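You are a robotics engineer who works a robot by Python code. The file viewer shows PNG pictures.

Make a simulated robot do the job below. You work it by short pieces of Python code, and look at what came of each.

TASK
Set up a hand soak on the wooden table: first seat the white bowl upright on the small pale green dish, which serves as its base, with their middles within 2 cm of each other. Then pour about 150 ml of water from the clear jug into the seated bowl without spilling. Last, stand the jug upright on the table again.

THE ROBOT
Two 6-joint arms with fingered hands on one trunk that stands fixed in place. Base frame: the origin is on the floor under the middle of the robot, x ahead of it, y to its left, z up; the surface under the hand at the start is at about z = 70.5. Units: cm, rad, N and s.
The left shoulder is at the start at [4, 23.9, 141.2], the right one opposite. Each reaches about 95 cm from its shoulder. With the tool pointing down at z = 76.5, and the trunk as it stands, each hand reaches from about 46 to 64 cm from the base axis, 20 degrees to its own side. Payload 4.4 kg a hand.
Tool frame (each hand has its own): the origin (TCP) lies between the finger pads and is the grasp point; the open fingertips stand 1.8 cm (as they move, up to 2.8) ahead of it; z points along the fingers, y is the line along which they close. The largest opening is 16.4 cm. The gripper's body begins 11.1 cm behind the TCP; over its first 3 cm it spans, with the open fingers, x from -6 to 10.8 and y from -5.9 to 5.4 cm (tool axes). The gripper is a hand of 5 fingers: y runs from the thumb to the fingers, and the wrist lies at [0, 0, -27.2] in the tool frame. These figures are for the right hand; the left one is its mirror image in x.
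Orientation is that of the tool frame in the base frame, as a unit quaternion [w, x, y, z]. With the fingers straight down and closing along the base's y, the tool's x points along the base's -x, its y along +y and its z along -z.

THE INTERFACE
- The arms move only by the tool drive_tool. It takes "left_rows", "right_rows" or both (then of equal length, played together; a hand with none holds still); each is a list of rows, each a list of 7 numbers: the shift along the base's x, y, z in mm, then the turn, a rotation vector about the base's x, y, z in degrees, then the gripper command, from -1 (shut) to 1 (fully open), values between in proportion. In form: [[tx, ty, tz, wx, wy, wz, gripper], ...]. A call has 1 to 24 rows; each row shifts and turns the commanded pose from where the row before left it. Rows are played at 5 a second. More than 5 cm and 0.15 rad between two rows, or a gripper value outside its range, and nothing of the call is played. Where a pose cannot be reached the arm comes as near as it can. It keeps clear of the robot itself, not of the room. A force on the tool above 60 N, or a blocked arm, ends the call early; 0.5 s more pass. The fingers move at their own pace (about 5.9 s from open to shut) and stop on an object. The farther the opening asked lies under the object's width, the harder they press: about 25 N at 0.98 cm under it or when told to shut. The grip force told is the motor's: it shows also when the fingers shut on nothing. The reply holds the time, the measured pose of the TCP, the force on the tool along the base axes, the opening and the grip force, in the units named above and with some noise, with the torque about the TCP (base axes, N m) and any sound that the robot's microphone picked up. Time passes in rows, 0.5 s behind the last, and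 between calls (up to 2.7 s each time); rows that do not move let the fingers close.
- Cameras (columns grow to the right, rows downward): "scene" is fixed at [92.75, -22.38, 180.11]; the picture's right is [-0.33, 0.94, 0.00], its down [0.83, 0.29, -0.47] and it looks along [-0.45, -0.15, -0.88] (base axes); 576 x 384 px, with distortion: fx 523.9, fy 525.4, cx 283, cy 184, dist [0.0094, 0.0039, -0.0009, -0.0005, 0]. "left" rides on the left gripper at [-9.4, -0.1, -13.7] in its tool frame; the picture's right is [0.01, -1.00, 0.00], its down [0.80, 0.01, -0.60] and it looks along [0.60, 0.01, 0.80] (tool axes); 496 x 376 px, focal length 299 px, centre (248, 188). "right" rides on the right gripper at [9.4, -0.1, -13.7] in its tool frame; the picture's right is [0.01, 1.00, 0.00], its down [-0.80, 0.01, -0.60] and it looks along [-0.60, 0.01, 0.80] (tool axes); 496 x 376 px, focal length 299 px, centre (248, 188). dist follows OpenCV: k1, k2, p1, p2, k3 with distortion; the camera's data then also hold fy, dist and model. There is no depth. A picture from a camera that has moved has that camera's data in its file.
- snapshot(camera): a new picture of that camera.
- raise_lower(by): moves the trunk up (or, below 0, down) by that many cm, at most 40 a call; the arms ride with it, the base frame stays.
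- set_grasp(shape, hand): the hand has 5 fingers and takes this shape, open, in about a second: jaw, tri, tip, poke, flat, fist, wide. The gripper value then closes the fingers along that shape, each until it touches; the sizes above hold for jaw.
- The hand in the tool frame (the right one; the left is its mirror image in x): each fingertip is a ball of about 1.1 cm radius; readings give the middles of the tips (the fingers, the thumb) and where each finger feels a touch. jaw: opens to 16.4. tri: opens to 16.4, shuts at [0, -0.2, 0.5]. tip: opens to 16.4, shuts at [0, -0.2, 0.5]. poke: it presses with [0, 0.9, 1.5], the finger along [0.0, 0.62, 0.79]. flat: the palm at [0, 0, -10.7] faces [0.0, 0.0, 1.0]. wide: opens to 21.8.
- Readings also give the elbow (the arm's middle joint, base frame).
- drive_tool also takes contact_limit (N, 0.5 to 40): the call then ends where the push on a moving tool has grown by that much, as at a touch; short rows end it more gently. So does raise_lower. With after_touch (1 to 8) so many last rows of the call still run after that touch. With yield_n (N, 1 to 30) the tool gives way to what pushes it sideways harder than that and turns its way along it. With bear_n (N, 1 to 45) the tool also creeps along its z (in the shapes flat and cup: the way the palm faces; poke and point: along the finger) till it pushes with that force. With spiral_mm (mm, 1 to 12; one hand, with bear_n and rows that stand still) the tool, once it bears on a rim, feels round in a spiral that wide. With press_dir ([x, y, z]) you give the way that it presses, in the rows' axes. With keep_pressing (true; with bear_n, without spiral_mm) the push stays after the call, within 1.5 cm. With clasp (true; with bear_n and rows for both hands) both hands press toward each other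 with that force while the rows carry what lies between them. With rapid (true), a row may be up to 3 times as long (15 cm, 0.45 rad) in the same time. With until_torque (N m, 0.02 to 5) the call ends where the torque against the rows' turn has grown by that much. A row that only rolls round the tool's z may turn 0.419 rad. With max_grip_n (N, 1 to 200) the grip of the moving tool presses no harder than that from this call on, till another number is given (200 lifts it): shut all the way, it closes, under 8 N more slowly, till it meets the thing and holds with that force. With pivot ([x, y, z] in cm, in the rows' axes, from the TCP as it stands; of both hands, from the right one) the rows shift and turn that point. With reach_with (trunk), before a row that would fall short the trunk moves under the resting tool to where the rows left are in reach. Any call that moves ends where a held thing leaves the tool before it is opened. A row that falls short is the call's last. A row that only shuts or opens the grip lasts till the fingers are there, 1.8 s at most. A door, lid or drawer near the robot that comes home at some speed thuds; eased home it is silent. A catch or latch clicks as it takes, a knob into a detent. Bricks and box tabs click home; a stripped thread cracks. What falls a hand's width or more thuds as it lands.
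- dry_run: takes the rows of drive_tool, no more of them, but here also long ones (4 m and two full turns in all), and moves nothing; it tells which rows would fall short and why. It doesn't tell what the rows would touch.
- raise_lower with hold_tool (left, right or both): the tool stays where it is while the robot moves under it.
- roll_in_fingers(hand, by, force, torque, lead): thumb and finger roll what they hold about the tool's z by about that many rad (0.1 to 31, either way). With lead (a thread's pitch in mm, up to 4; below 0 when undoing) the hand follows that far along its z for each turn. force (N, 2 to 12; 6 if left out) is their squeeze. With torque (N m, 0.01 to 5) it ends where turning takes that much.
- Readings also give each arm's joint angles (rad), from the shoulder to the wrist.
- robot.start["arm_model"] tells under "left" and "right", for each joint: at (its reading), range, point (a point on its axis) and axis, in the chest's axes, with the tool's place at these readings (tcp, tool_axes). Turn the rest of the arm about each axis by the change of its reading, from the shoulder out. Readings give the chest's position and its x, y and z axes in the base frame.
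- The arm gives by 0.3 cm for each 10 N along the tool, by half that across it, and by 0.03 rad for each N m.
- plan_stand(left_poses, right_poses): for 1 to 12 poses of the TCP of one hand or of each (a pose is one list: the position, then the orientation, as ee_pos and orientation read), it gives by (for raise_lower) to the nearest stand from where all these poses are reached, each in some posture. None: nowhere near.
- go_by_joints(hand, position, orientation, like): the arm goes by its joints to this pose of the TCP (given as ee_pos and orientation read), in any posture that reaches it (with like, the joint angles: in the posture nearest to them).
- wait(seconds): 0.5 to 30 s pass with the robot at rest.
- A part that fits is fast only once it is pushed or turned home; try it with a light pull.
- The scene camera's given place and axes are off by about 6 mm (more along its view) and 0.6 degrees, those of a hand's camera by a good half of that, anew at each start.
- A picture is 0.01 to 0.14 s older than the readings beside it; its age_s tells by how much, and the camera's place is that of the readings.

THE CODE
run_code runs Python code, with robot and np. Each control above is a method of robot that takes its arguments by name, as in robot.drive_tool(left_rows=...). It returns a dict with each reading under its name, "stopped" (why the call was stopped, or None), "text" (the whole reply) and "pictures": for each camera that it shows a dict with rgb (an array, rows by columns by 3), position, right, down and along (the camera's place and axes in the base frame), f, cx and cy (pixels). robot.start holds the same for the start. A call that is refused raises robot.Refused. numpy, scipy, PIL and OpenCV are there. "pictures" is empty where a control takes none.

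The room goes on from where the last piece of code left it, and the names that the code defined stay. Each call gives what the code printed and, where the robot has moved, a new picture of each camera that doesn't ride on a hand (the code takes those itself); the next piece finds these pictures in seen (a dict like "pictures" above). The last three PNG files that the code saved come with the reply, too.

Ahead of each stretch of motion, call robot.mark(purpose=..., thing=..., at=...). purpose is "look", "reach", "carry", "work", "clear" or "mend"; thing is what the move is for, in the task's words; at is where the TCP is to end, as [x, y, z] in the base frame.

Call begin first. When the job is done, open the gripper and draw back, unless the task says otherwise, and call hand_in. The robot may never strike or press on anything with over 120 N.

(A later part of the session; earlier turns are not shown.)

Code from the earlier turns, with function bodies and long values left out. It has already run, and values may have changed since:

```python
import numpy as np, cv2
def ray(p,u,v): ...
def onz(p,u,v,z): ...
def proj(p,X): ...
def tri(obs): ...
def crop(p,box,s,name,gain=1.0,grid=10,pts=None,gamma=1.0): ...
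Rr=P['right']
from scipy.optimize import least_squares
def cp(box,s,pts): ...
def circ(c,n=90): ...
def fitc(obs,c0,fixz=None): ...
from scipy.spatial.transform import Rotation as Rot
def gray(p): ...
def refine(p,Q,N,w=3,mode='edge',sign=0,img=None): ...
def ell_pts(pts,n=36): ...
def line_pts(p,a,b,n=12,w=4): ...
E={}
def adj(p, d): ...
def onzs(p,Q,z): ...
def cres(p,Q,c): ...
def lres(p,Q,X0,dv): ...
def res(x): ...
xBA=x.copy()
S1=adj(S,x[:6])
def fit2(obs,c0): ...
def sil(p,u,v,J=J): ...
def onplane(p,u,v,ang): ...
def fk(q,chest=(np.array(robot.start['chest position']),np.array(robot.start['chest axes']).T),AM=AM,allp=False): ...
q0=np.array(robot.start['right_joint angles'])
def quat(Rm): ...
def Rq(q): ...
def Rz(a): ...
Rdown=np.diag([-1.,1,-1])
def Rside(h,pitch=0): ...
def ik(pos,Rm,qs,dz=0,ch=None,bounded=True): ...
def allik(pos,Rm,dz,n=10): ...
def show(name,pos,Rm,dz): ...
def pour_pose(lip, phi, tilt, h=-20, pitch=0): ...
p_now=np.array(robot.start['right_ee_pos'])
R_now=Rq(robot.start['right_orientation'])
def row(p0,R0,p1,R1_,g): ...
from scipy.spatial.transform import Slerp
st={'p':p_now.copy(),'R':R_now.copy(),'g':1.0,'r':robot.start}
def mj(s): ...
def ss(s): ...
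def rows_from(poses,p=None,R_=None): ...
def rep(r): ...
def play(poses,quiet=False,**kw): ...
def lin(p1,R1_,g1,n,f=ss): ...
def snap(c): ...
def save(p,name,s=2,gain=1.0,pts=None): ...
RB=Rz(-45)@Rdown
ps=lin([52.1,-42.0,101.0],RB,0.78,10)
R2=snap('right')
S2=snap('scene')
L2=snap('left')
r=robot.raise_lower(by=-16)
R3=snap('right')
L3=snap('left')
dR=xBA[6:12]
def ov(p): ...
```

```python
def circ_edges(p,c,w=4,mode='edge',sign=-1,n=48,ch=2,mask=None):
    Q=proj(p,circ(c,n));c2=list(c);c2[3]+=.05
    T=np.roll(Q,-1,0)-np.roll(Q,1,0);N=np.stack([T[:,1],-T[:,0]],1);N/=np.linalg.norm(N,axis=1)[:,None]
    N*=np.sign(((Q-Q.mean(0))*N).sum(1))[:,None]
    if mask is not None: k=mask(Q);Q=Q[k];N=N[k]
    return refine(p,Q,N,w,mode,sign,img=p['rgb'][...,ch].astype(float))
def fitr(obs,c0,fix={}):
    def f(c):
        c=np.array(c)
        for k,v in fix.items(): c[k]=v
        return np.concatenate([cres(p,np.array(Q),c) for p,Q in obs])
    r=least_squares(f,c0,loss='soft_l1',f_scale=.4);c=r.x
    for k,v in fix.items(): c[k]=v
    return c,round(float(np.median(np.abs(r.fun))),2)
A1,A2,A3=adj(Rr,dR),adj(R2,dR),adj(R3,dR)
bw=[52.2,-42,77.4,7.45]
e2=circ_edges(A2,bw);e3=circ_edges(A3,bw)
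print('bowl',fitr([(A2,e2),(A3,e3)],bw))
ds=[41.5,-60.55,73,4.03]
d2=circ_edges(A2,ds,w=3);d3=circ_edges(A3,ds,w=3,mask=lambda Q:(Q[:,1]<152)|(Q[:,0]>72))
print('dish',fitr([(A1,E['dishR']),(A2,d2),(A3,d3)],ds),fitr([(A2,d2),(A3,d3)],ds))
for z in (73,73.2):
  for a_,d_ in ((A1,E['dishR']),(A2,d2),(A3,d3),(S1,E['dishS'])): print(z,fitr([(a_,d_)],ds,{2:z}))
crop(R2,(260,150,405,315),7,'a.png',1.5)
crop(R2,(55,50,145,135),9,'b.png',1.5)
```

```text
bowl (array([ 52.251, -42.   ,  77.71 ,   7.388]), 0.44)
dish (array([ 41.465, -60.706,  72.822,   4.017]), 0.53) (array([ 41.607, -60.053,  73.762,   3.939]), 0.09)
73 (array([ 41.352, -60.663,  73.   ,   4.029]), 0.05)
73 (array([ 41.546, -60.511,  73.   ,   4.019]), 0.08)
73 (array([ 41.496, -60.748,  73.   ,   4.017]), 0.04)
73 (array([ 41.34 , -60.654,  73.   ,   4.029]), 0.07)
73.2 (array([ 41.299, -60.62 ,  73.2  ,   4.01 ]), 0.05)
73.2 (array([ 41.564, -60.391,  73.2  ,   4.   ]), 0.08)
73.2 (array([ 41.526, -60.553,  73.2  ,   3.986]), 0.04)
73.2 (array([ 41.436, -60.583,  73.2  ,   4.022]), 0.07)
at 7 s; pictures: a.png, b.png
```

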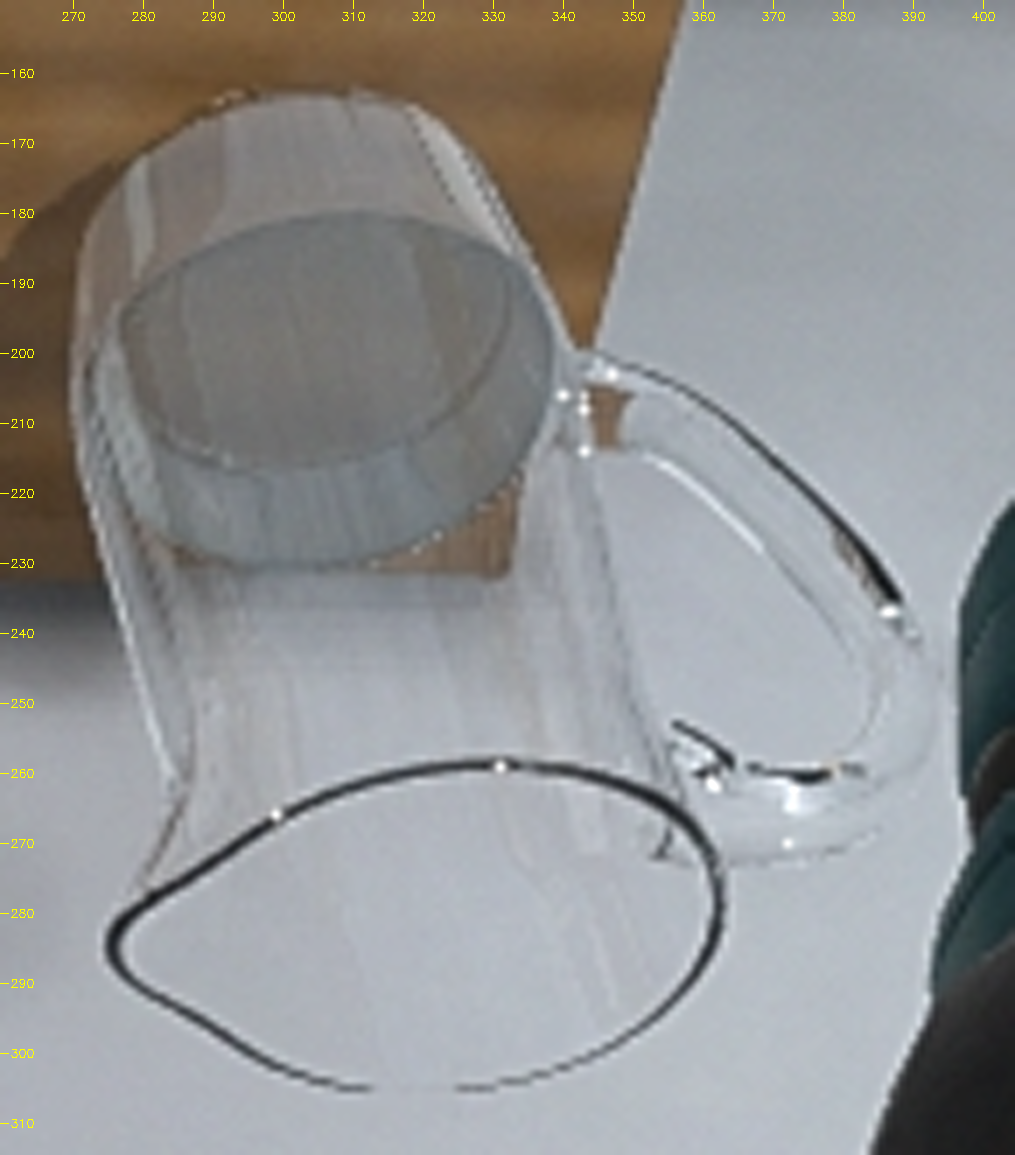

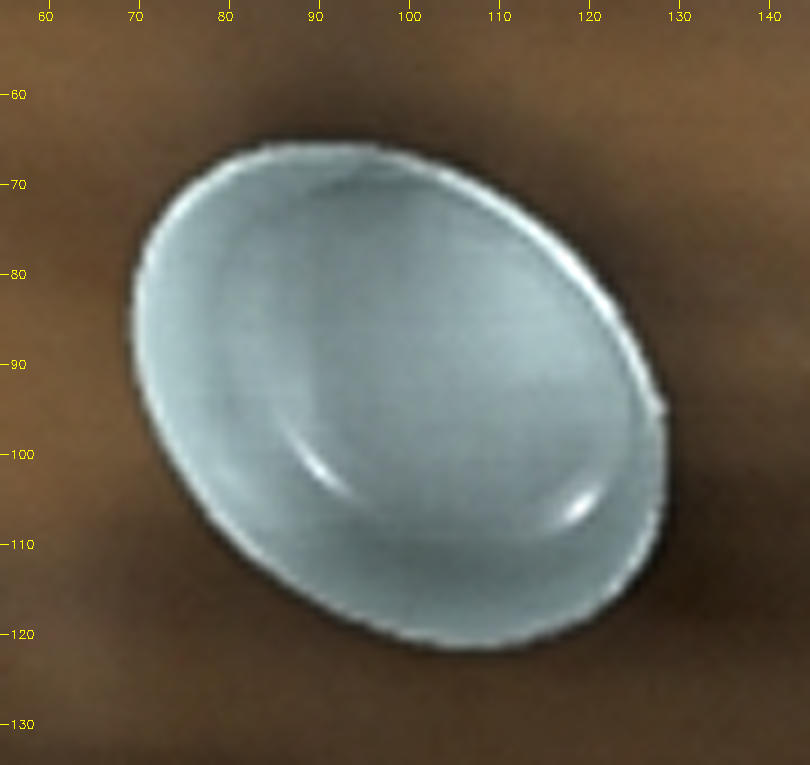

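```python
st['R']=Rq(st['r']['right_orientation'])
r=play(lin([52.3,-41.9,76.9],RB,0.62,8))
if not r['stopped'] and np.linalg.norm(np.array(r['right_ee_pos'])-[52.3,-41.9,76.9])<0.7:
    r=play([(st['p'],RB,-1)]*4,max_grip_n=15)
R4=snap('right');L4=snap('left');S4=snap('scene');save(R4,'a.png');crop(S4,(170,110,330,280),6,'b.png',1.3)
```

```text
t: 8.7
right_ee_pos: [52.35, -41.46, 76.95]
right_orientation: [-0.002, 0.38, 0.925, 0.009]
right_contact_force: [-1.0, 4.5, 4.4]
right_wrist_torque: [0.52, -0.21, 0.22]
right_finger_gap: 17.13
right_grip_force: 0.0
right_shape: wide
right_fingertips: [[4.23, 9.9, 0.34], [1.42, 9.84, 0.26], [-1.4, 9.9, 0.3], [-4.33, 9.95, 0.24], [0.01, -9.34, 0.4]]
right_touch: [[3.9, 9.74, 1.12], -, -, -, -]
right_joint angles: [0.415, 0.574, 0.0, 1.461, -2.552, 1.843, 2.417]
right_elbow: [19.26, -42.36, 98.34]
right joints allow a turn about the tool's z of: [0.524, -5.411]
trunk travel left (down, up): [-49.2, 25.0]
chest position: [1.41, -0.36, 123.81]
chest axes: [[0.9996, 0.0001, -0.0285], [-0.0001, 1.0, 0.0025], [0.0285, -0.0025, 0.9996]]
t: 14.8
right_ee_pos: [52.21, -41.88, 76.68]
right_orientation: [-0.001, 0.384, 0.923, -0.001]
right_contact_force: [0.6, 0.3, 0.2]
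right_mean force: [-0.15, 1.42, 2.26]
right_wrist_torque: [0.01, -0.02, -0.02]
right_finger_gap: 2.21
right_grip_force: 0.0
right_shape: wide
right_fingertips: [[4.31, 2.25, 0.69], [1.29, 2.3, 0.69], [-1.42, 2.22, 0.65], [-4.29, 2.31, 0.74], [0.07, -2.6, 0.28]]
right_touch: [[3.41, 2.77, 1.18], [2.07, 2.35, 1.88], -, -, -]
right_joint angles: [0.415, 0.567, 0.0, 1.463, -2.578, 1.852, 2.424]
right_elbow: [19.15, -42.01, 97.83]
right joints allow a turn about the tool's z of: [0.524, -5.411]
trunk travel left (down, up): [-49.2, 25.0]
chest position: [1.46, -0.41, 123.81]
chest axes: [[0.9996, 0.0001, -0.0288], [0.0, 1.0, 0.0029], [0.0288, -0.0029, 0.9996]]
at 15 s; pictures: scene, a.png, b.png
```

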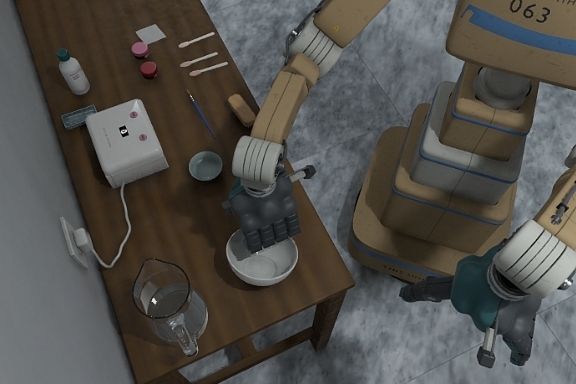

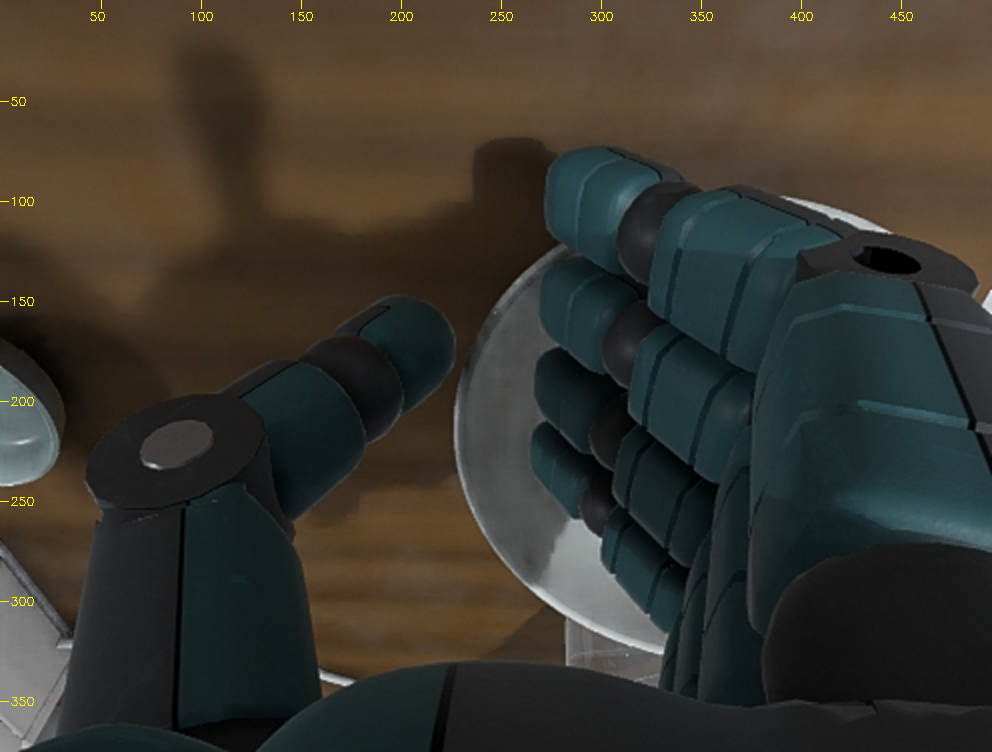

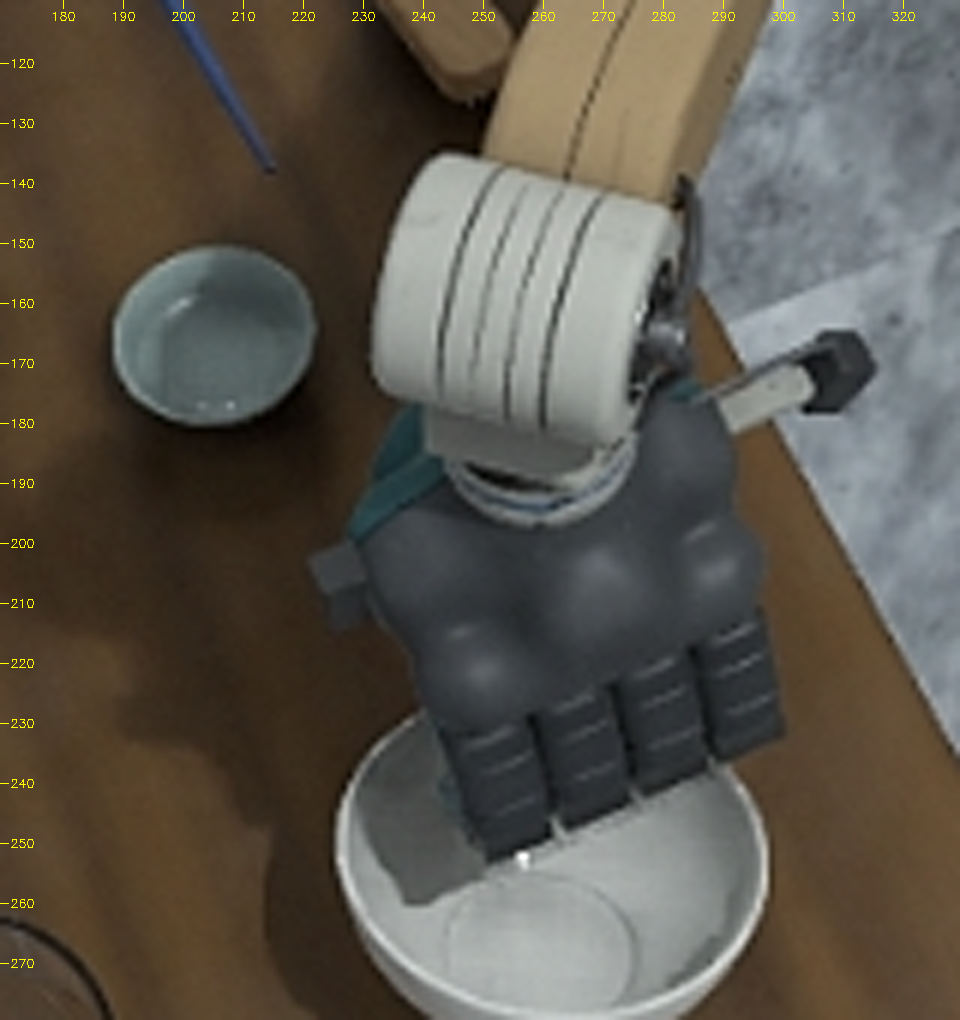

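```python
r=robot.snapshot(camera='right');print(r['text']);R5=r['pictures']['right'];L5=snap('left');S5=snap('scene')
save(R5,'a.png',3,1.2);save(L5,'b.png');crop(S5,(170,170,330,310),7,'c.png',1.3)
print(R4['position'],R5['position'])
```

```text
taken
[ 45.55 -35.22  90.6 ] [ 45.56 -35.21  90.59]
at 15 s; pictures: a.png, b.png, c.png
```

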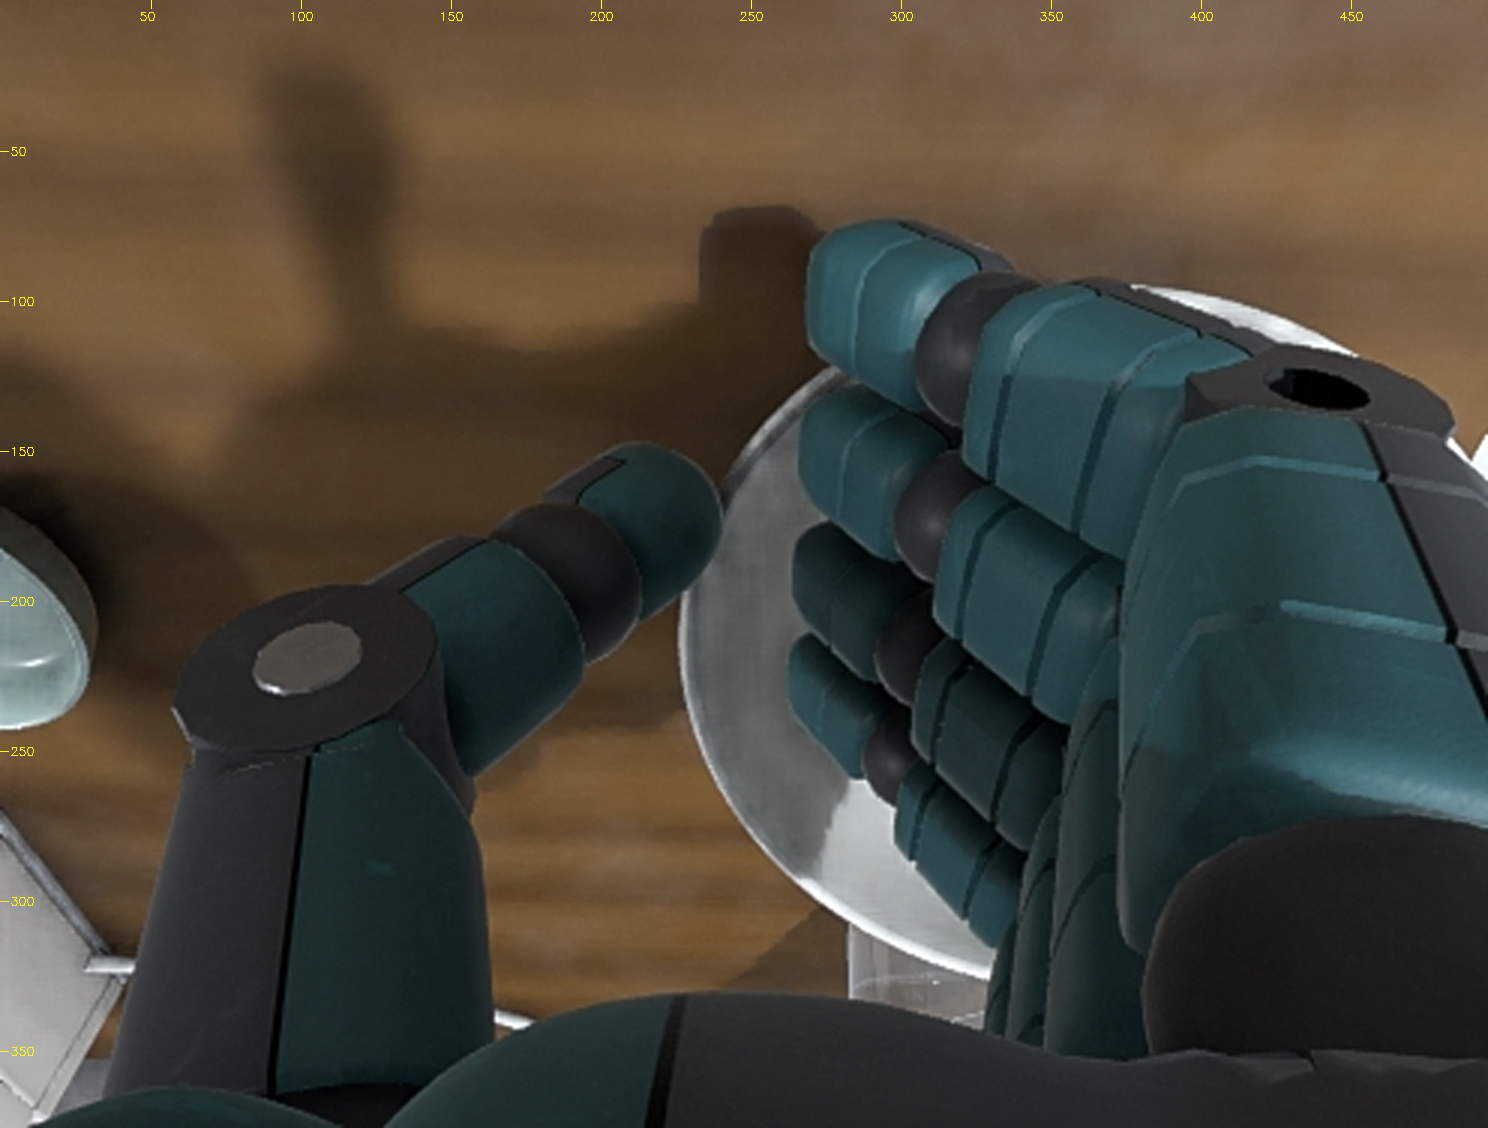

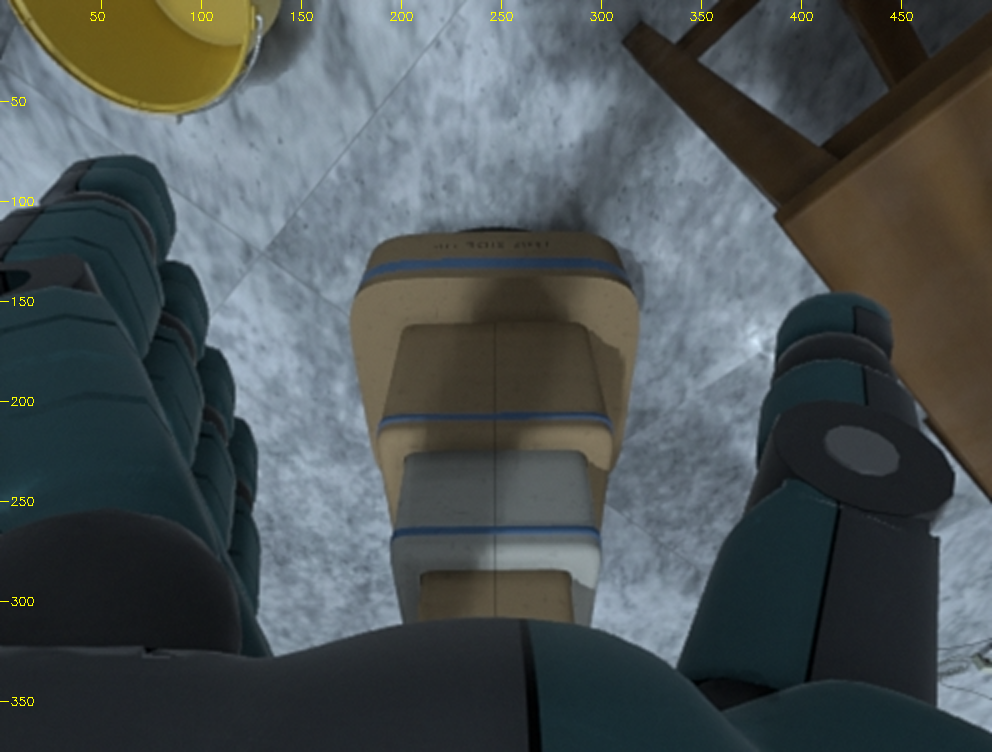

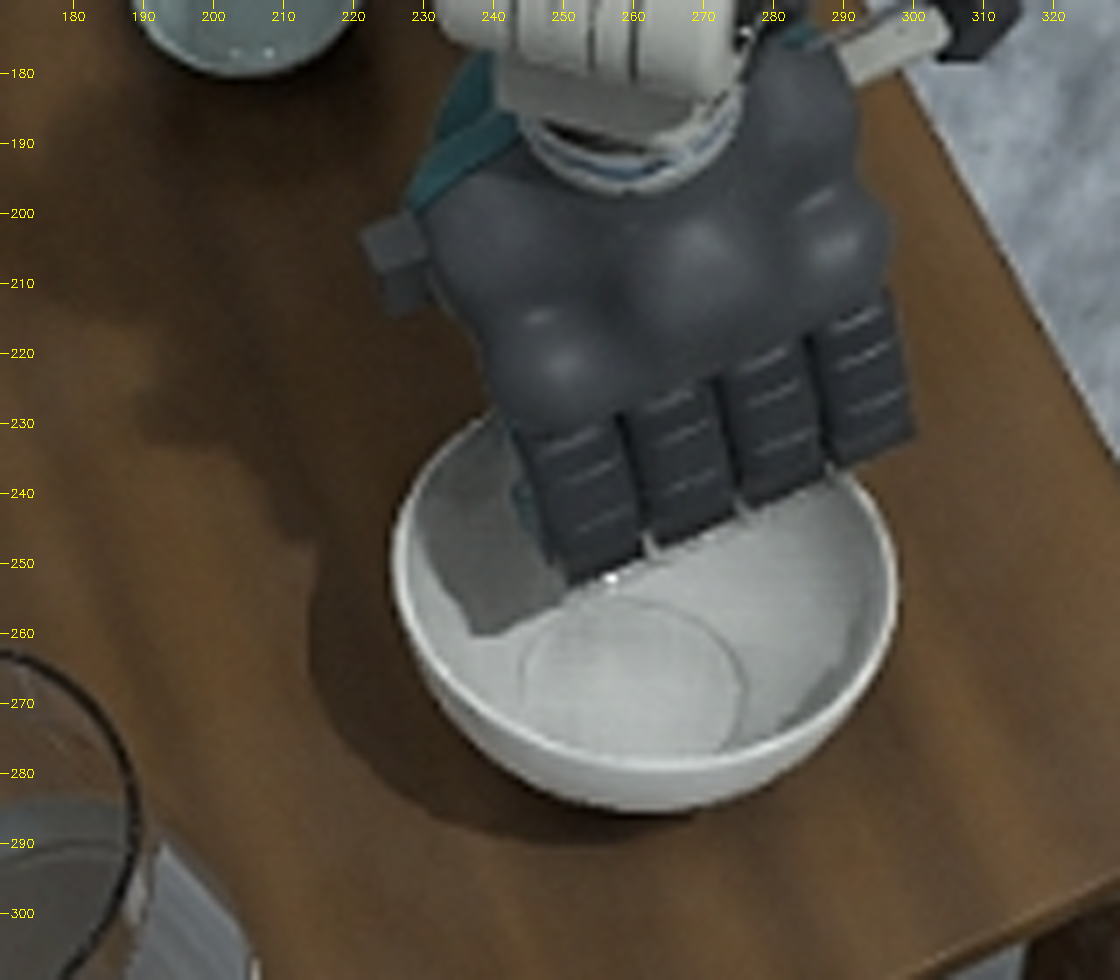

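```python
robot.mark(purpose='mend',thing='white bowl',at=[53.3,-41.3,84.5])
p0=st['p'].copy()
ps=[]
for i in range(1,13):
    s=i/12; ps.append((p0+np.array([1.0*s,0.6*s,3.9*s]),RB,-0.85))
for dz_ in (4.6,5.6,6.6,7.3,7.6):
    ps.append((p0+np.array([1.0,0.6,dz_]),RB,1.0))
r=play(ps)
R6=snap('right');S6=snap('scene');L6=snap('left');save(R6,'a.png',2,1.2);crop(S6,(170,170,330,310),6,'b.png',1.3);save(L6,'c.png')
```

```text
t: 19.4
right_ee_pos: [53.24, -41.34, 84.38]
right_orientation: [0.0, 0.384, 0.923, -0.003]
right_contact_force: [0.2, 0.0, -0.3]
right_wrist_torque: [0.0, 0.04, 0.0]
right_finger_gap: 14.63
right_grip_force: 0.1
right_shape: wide
right_fingertips: [[4.32, 8.28, 0.69], [1.3, 8.22, 0.71], [-1.39, 8.36, 0.68], [-4.24, 8.35, 0.75], [0.0, -8.55, 0.4]]
right_joint angles: [0.504, 0.63, 0.0, 1.543, -2.491, 2.005, 2.498]
right_elbow: [21.84, -43.45, 100.55]
right joints allow a turn about the tool's z of: [0.524, -5.411]
trunk travel left (down, up): [-49.2, 25.0]
chest position: [1.53, -0.34, 123.89]
chest axes: [[0.9996, 0.0001, -0.0289], [0.0, 1.0, 0.003], [0.0289, -0.003, 0.9996]]
at 20 s; pictures: scene, a.png, b.png, c.png
```

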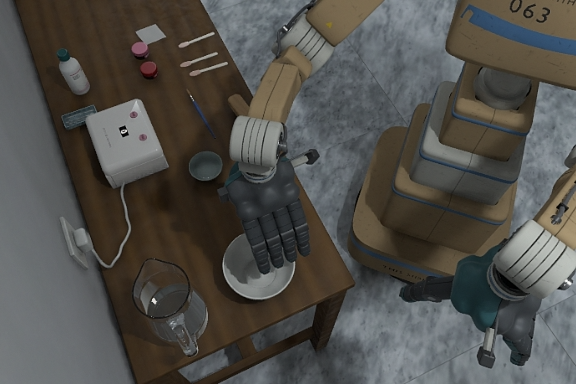

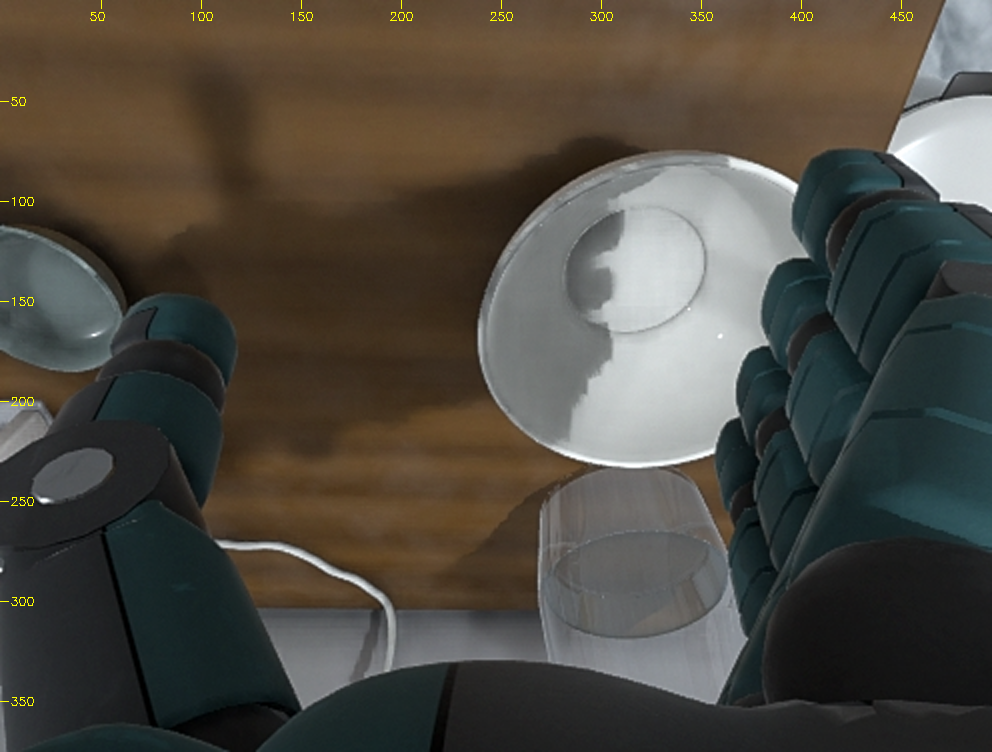

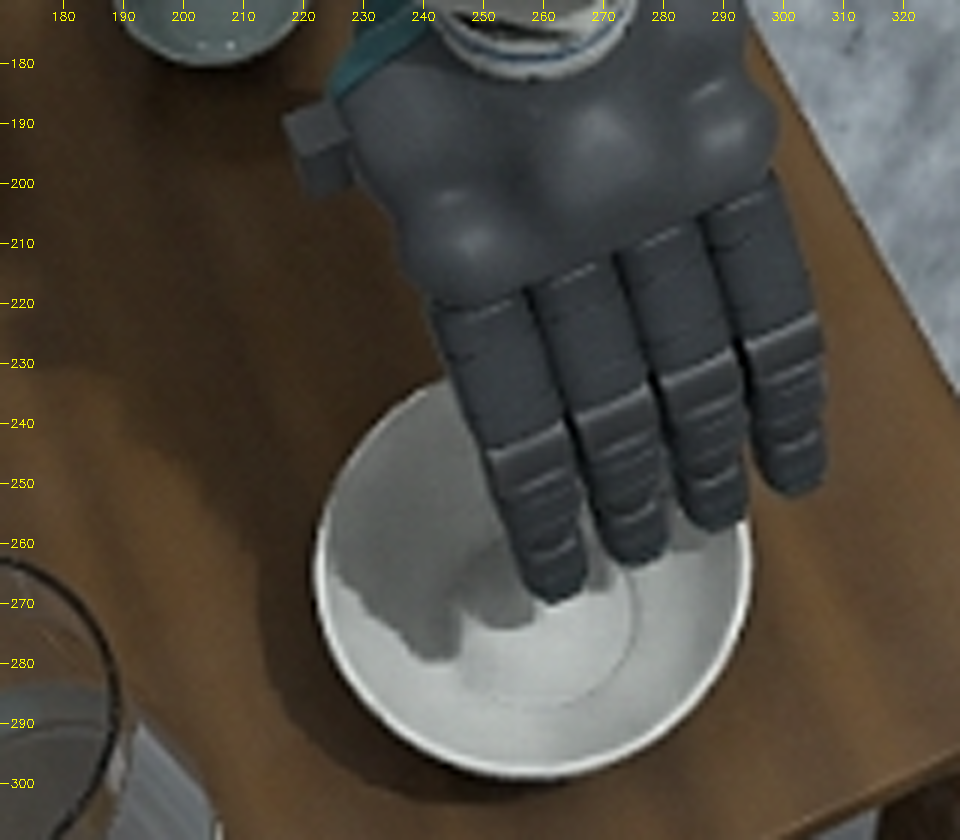

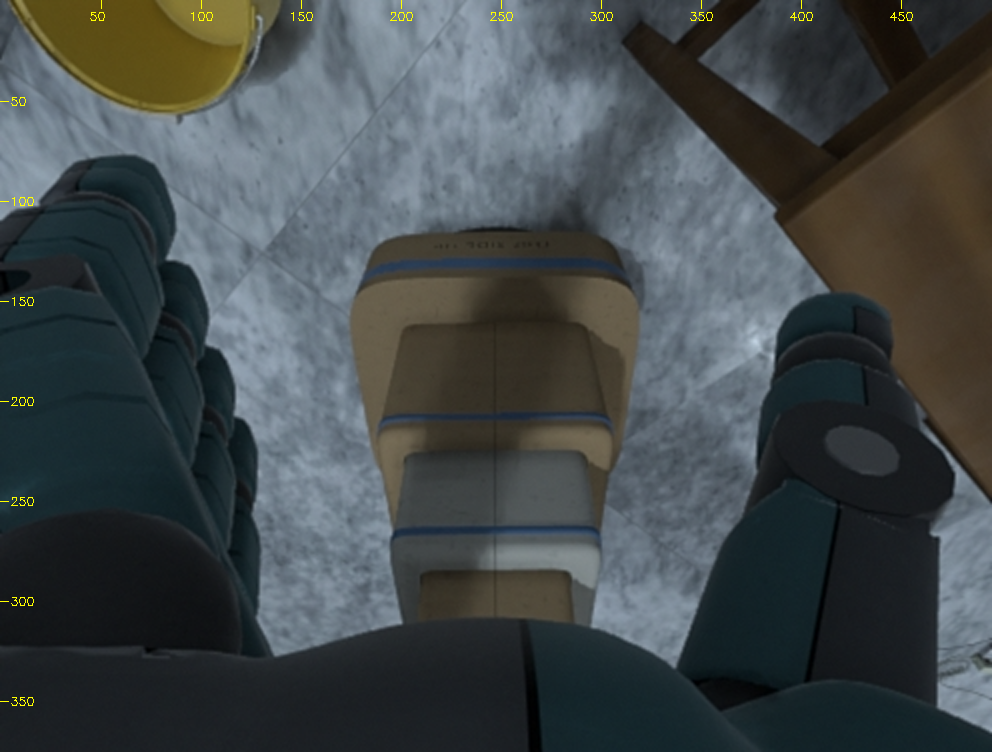

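```python
A6=adj(R6,dR);S6a=adj(S6,xBA[:6])
c,_=fitr([(A6,np.array([(478,340),(680,150),(640,467),(530,212),(520,425),(790,180)])/2-.5)],[60,-40,77.7,7.39],{2:77.7,3:7.39})
e=circ_edges(A6,c,mask=lambda Q:(Q[:,0]<350))
print(fitr([(A6,e)],c,{2:77.7}))
e=circ_edges(S6a,c,w=3,mask=lambda Q:(Q[:,0]<238)|(Q[:,1]>260))
print(fitr([(S6a,e)],c,{2:77.7}))
print(robot.dry_run(right_rows=rows_from([([c[0],c[1],82.5],RB,1),([c[0],c[1],76.7],RB,1)]))['text'])
print(robot.dry_run(right_rows=rows_from([([c[0],c[1],81],RB,1),([c[0],c[1],76.7],RB,1)]))['text'])
def chest():
    r=st['r'];ch=(np.array(r['chest position']),np.array(r['chest axes']).T)
    p,_=fk(np.array(r['right_joint angles']),ch);return (ch[0]+np.array(r['right_ee_pos'])-p,ch[1])
for z in (82.5,81,76.7): print(ik(np.array([c[0],c[1],z]),RB,st['r']['right_joint angles'],ch=chest(),bounded=False))
R7=snap('right');save(R7,'a.png',2,1.2,[((255,0,0),proj(adj(R7,dR),circ(c)))])
```

```text
(array([ 60.907, -39.249,  77.7  ,   7.52 ]), 0.34)
(array([ 61.047, -39.231,  77.7  ,   7.514]), 0.08)
every row is in reach
right fingertips at the last pose, as now bent (base frame): [[66.2, -27.8, 77.5], [68.2, -29.8, 77.5], [70.2, -31.8, 77.5], [72.3, -33.9, 77.5], [52.2, -47.8, 78.0]]
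every row is in reach
right fingertips at the last pose, as now bent (base frame): [[66.2, -27.8, 77.5], [68.2, -29.8, 77.5], [70.2, -31.8, 77.5], [72.3, -33.9, 77.5], [52.2, -47.8, 78.0]]
(array([ 0.703,  0.51 ,  0.   ,  1.19 , -2.655,  1.886,  2.379]), np.float64(4.314218511757097e-14))
(array([ 0.693,  0.498,  0.   ,  1.167, -2.668,  1.853,  2.369]), np.float64(3.6800649532296204e-14))
(array([ 0.672,  0.465,  0.   ,  1.084, -2.703,  1.753,  2.338]), np.float64(2.7629638415790925e-14))
at 20 s; pictures: scene, a.png
```

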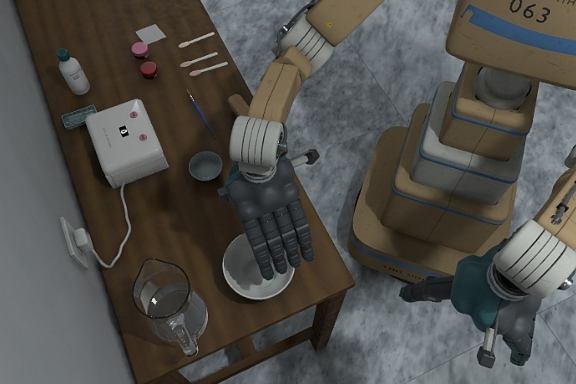

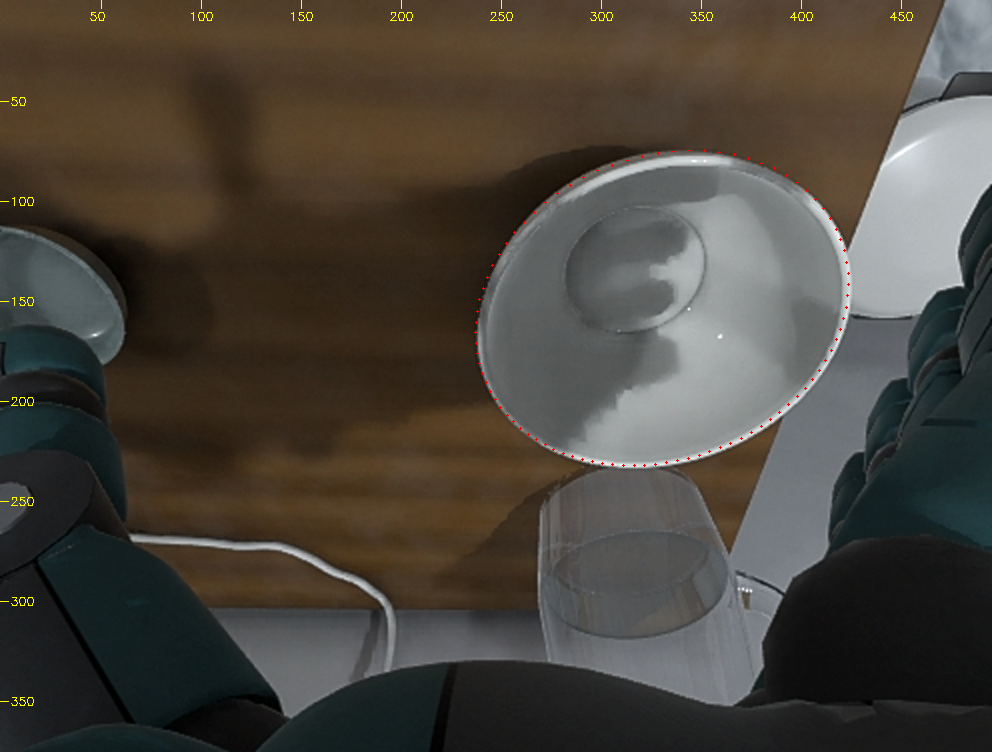

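```python
B=np.array([61.0,-39.25,77.7,7.45])
robot.mark(purpose='reach',thing='white bowl',at=[61.08,-39.17,76.7])
p0=st['p'].copy();p1=np.array([61.08,-39.17,80.0]);ps=[]
for s in np.arange(1,9)/8:
    p=p0+(p1-p0)*ss(s);p[2]=p0[2]+(p1[2]-p0[2])*s**2;ps.append((p,RB,1.0))
r=play(ps,quiet=True)
R8=snap('right');A8=adj(R8,dR);c,e=fitr([(A8,circ_edges(A8,B,w=8))],B,{2:77.7});print(c,e,r['right_ee_pos'],r['right_contact_force'])
if np.linalg.norm(c[:2]-B[:2])<0.5 and e<0.8:
    r=play(lin([61.08,-39.17,76.7],RB,1.0,4),contact_limit=4)
R9=snap('right');A9=adj(R9,dR);print(fitr([(A9,circ_edges(A9,B,w=8))],B,{2:77.7}))
save(R9,'a.png',2,1.2,[((255,0,0),proj(A9,circ(B)))])
```

```text
[ 61.132 -39.215  77.7     7.353] 0.25 [61.02, -39.14, 79.9] [0.1, 0.9, -0.7]
t: 23.9
right_ee_pos: [60.98, -39.06, 76.56]
right_orientation: [-0.001, 0.384, 0.923, -0.002]
right_contact_force: [-0.4, -0.2, 0.3]
right_wrist_torque: [0.0, -0.02, 0.0]
right_finger_gap: 21.66
right_grip_force: 0.1
right_shape: wide
right_fingertips: [[4.34, 12.07, -1.15], [1.38, 12.16, -1.1], [-1.4, 12.05, -1.11], [-4.4, 12.06, -1.11], [-0.01, -12.32, -1.66]]
right_joint angles: [0.679, 0.459, 0.0, 1.073, -2.716, 1.747, 2.34]
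right_elbow: [27.68, -36.86, 101.16]
right joints allow a turn about the tool's z of: [0.524, -5.236]
trunk travel left (down, up): [-49.2, 25.0]
chest position: [1.71, -0.31, 123.88]
chest axes: [[0.9996, 0.0001, -0.0295], [0.0, 1.0, 0.0026], [0.0295, -0.0026, 0.9996]]
(array([ 61.018, -39.206,  77.7  ,   7.334]), 0.36)
at 24 s; pictures: scene, a.png
```

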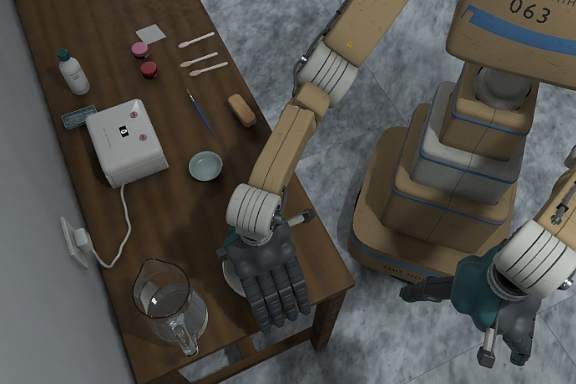

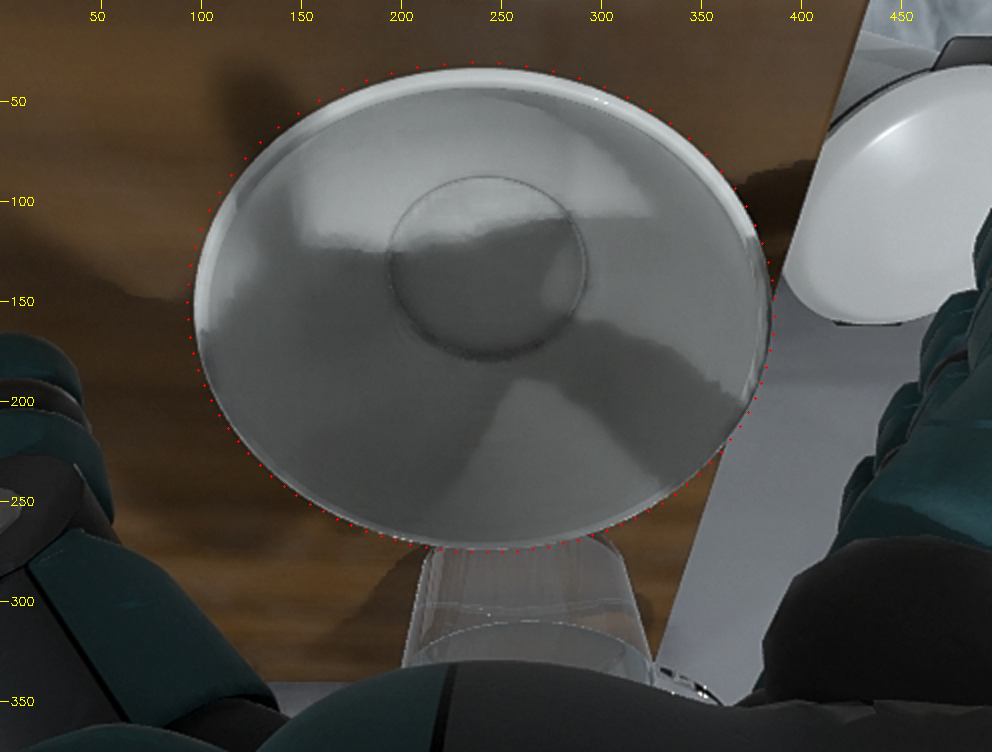

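```python
GB=0.1
r=play([(st['p'],RB,GB)]*3,max_grip_n=15)
R10=snap('right');A10=adj(R10,dR);print(fitr([(A10,circ_edges(A10,B,w=8,mask=lambda Q:(Q[:,0]>130)&(Q[:,0]<345)))],B,{3:7.42}))
save(R10,'a.png',2,1.2,[((255,0,0),proj(A10,circ(B)))]);save(snap('left'),'b.png')
```

```text
t: 26.1
right_ee_pos: [60.92, -39.17, 76.5]
right_orientation: [-0.001, 0.384, 0.923, -0.002]
right_contact_force: [-1.7, -0.6, 1.5]
right_mean force: [-0.35, -0.16, 0.08]
right_wrist_torque: [0.02, -0.01, -0.02]
right_finger_gap: 14.66
right_grip_force: 15.0
right_shape: wide
right_fingertips: [[4.3, 8.17, 0.65], [1.4, 8.2, 0.68], [-1.37, 8.2, 0.68], [-4.3, 8.2, 0.7], [0.04, -8.81, 0.42]]
right_touch: [-, [1.08, 7.28, -0.71], [-1.45, 7.28, -0.73], -, [-0.02, -7.51, -0.53]]
right_joint angles: [0.679, 0.459, 0.0, 1.075, -2.716, 1.747, 2.34]
right_elbow: [27.68, -36.86, 101.16]
right joints allow a turn about the tool's z of: [0.524, -5.236]
trunk travel left (down, up): [-49.2, 25.0]
chest position: [1.68, -0.32, 123.88]
chest axes: [[0.9996, 0.0, -0.0293], [0.0001, 1.0, 0.0027], [0.0293, -0.0027, 0.9996]]
(array([ 61.3  , -39.13 ,  77.364,   7.42 ]), 0.23)
at 26 s; pictures: scene, a.png, b.png
```

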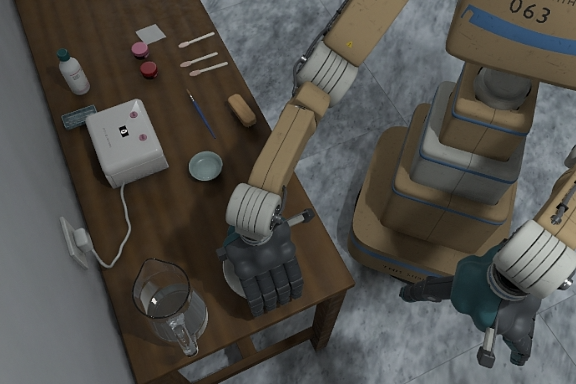

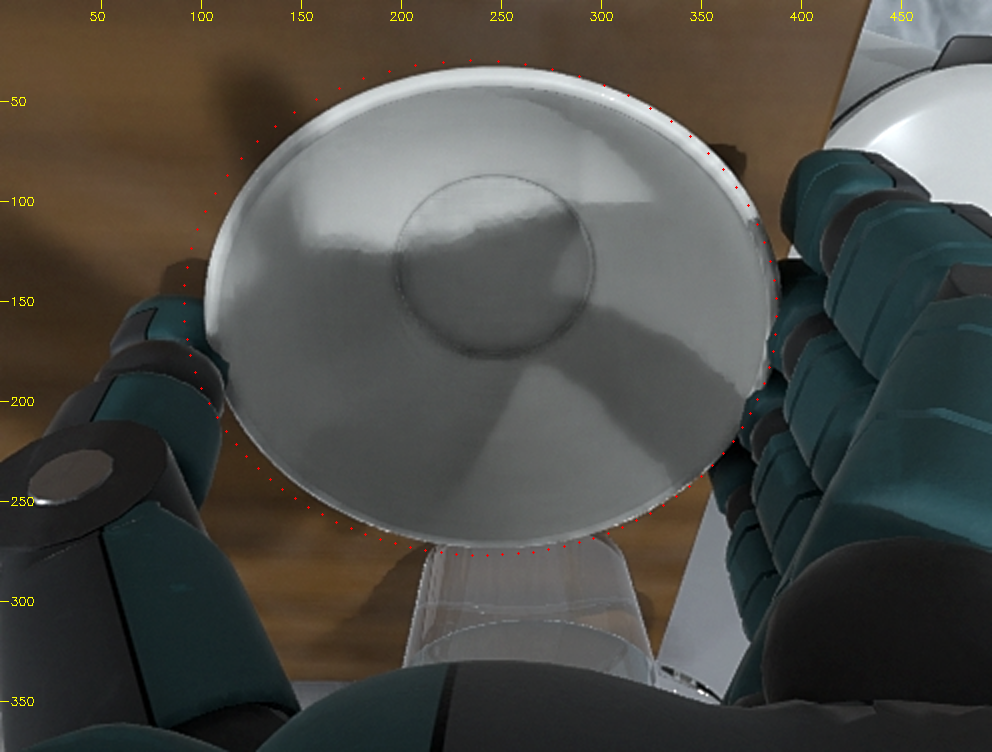

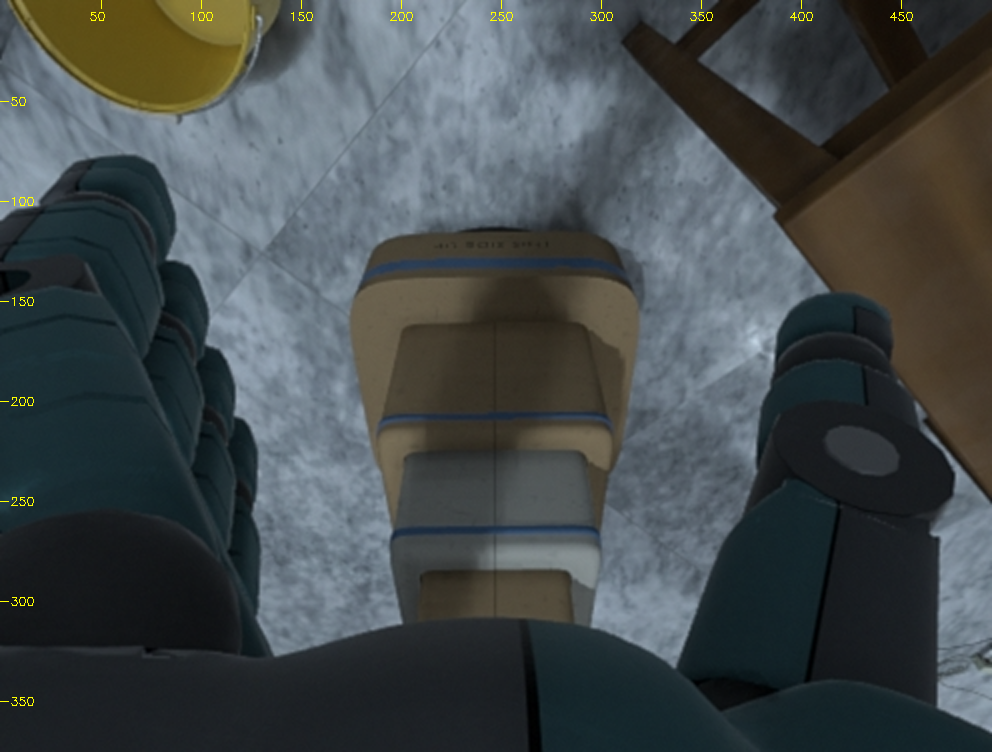

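```python
robot.mark(purpose='carry',thing='white bowl',at=[41.25,-60.5,78.6])
p0=st['p'].copy();pD=np.array([41.25,-60.5,81.5]);u=(pD-p0)[:2];Ltot=np.linalg.norm(u);u/=Ltot
p1=np.r_[p0[:2]+u*(Ltot-13),81.5];ps=[];n=11
for s in np.arange(1,n+1)/n:
    p=p0+(p1-p0)*ss((s-.15)/.85);p[2]=p0[2]+(p1[2]-p0[2])*ss(s/.7);ps.append((p,RB,GB))
r=play(ps)
R11=snap('right');A11=adj(R11,dR);Bq=np.r_[np.array(r['right_ee_pos'])+[.38,.04,.86],7.42]
print(fitr([(A11,circ_edges(A11,Bq,w=8,mask=lambda Q:(Q[:,0]>130)&(Q[:,0]<345)))],Bq,{3:7.42}),Bq)
D=np.array([41.55,-60.45,73.2,4.0])
save(R11,'a.png',3,1.2,[((255,0,0),proj(A11,circ(Bq))),((255,0,0),proj(A11,circ(D)))]);L11=snap('left');save(L11,'b.png')
```

```text
t: 28.6
right_ee_pos: [50.11, -50.99, 81.29]
right_orientation: [-0.001, 0.384, 0.923, -0.001]
right_contact_force: [-0.8, -0.1, -2.7]
right_wrist_torque: [-0.03, 0.02, -0.04]
right_finger_gap: 14.66
right_grip_force: 15.0
right_shape: wide
right_fingertips: [[4.3, 8.17, 0.65], [1.4, 8.2, 0.68], [-1.37, 8.2, 0.68], [-4.3, 8.2, 0.7], [0.04, -8.81, 0.42]]
right_touch: [-, [1.13, 7.29, -0.72], [-1.41, 7.31, -0.71], -, [0.02, -7.44, -0.61]]
right_joint angles: [0.382, 0.819, 0.0, 1.447, -2.337, 1.826, 2.379]
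right_elbow: [16.98, -48.98, 102.91]
right joints allow a turn about the tool's z of: [0.524, -5.236]
trunk travel left (down, up): [-49.2, 25.0]
chest position: [1.45, -0.48, 123.85]
chest axes: [[0.9996, 0.0001, -0.0288], [0.0, 1.0, 0.0039], [0.0288, -0.0039, 0.9996]]
(array([ 50.346, -51.033,  82.131,   7.42 ]), 0.11) [ 50.49 -50.95  82.15   7.42]
at 29 s; pictures: scene, a.png, b.png
```

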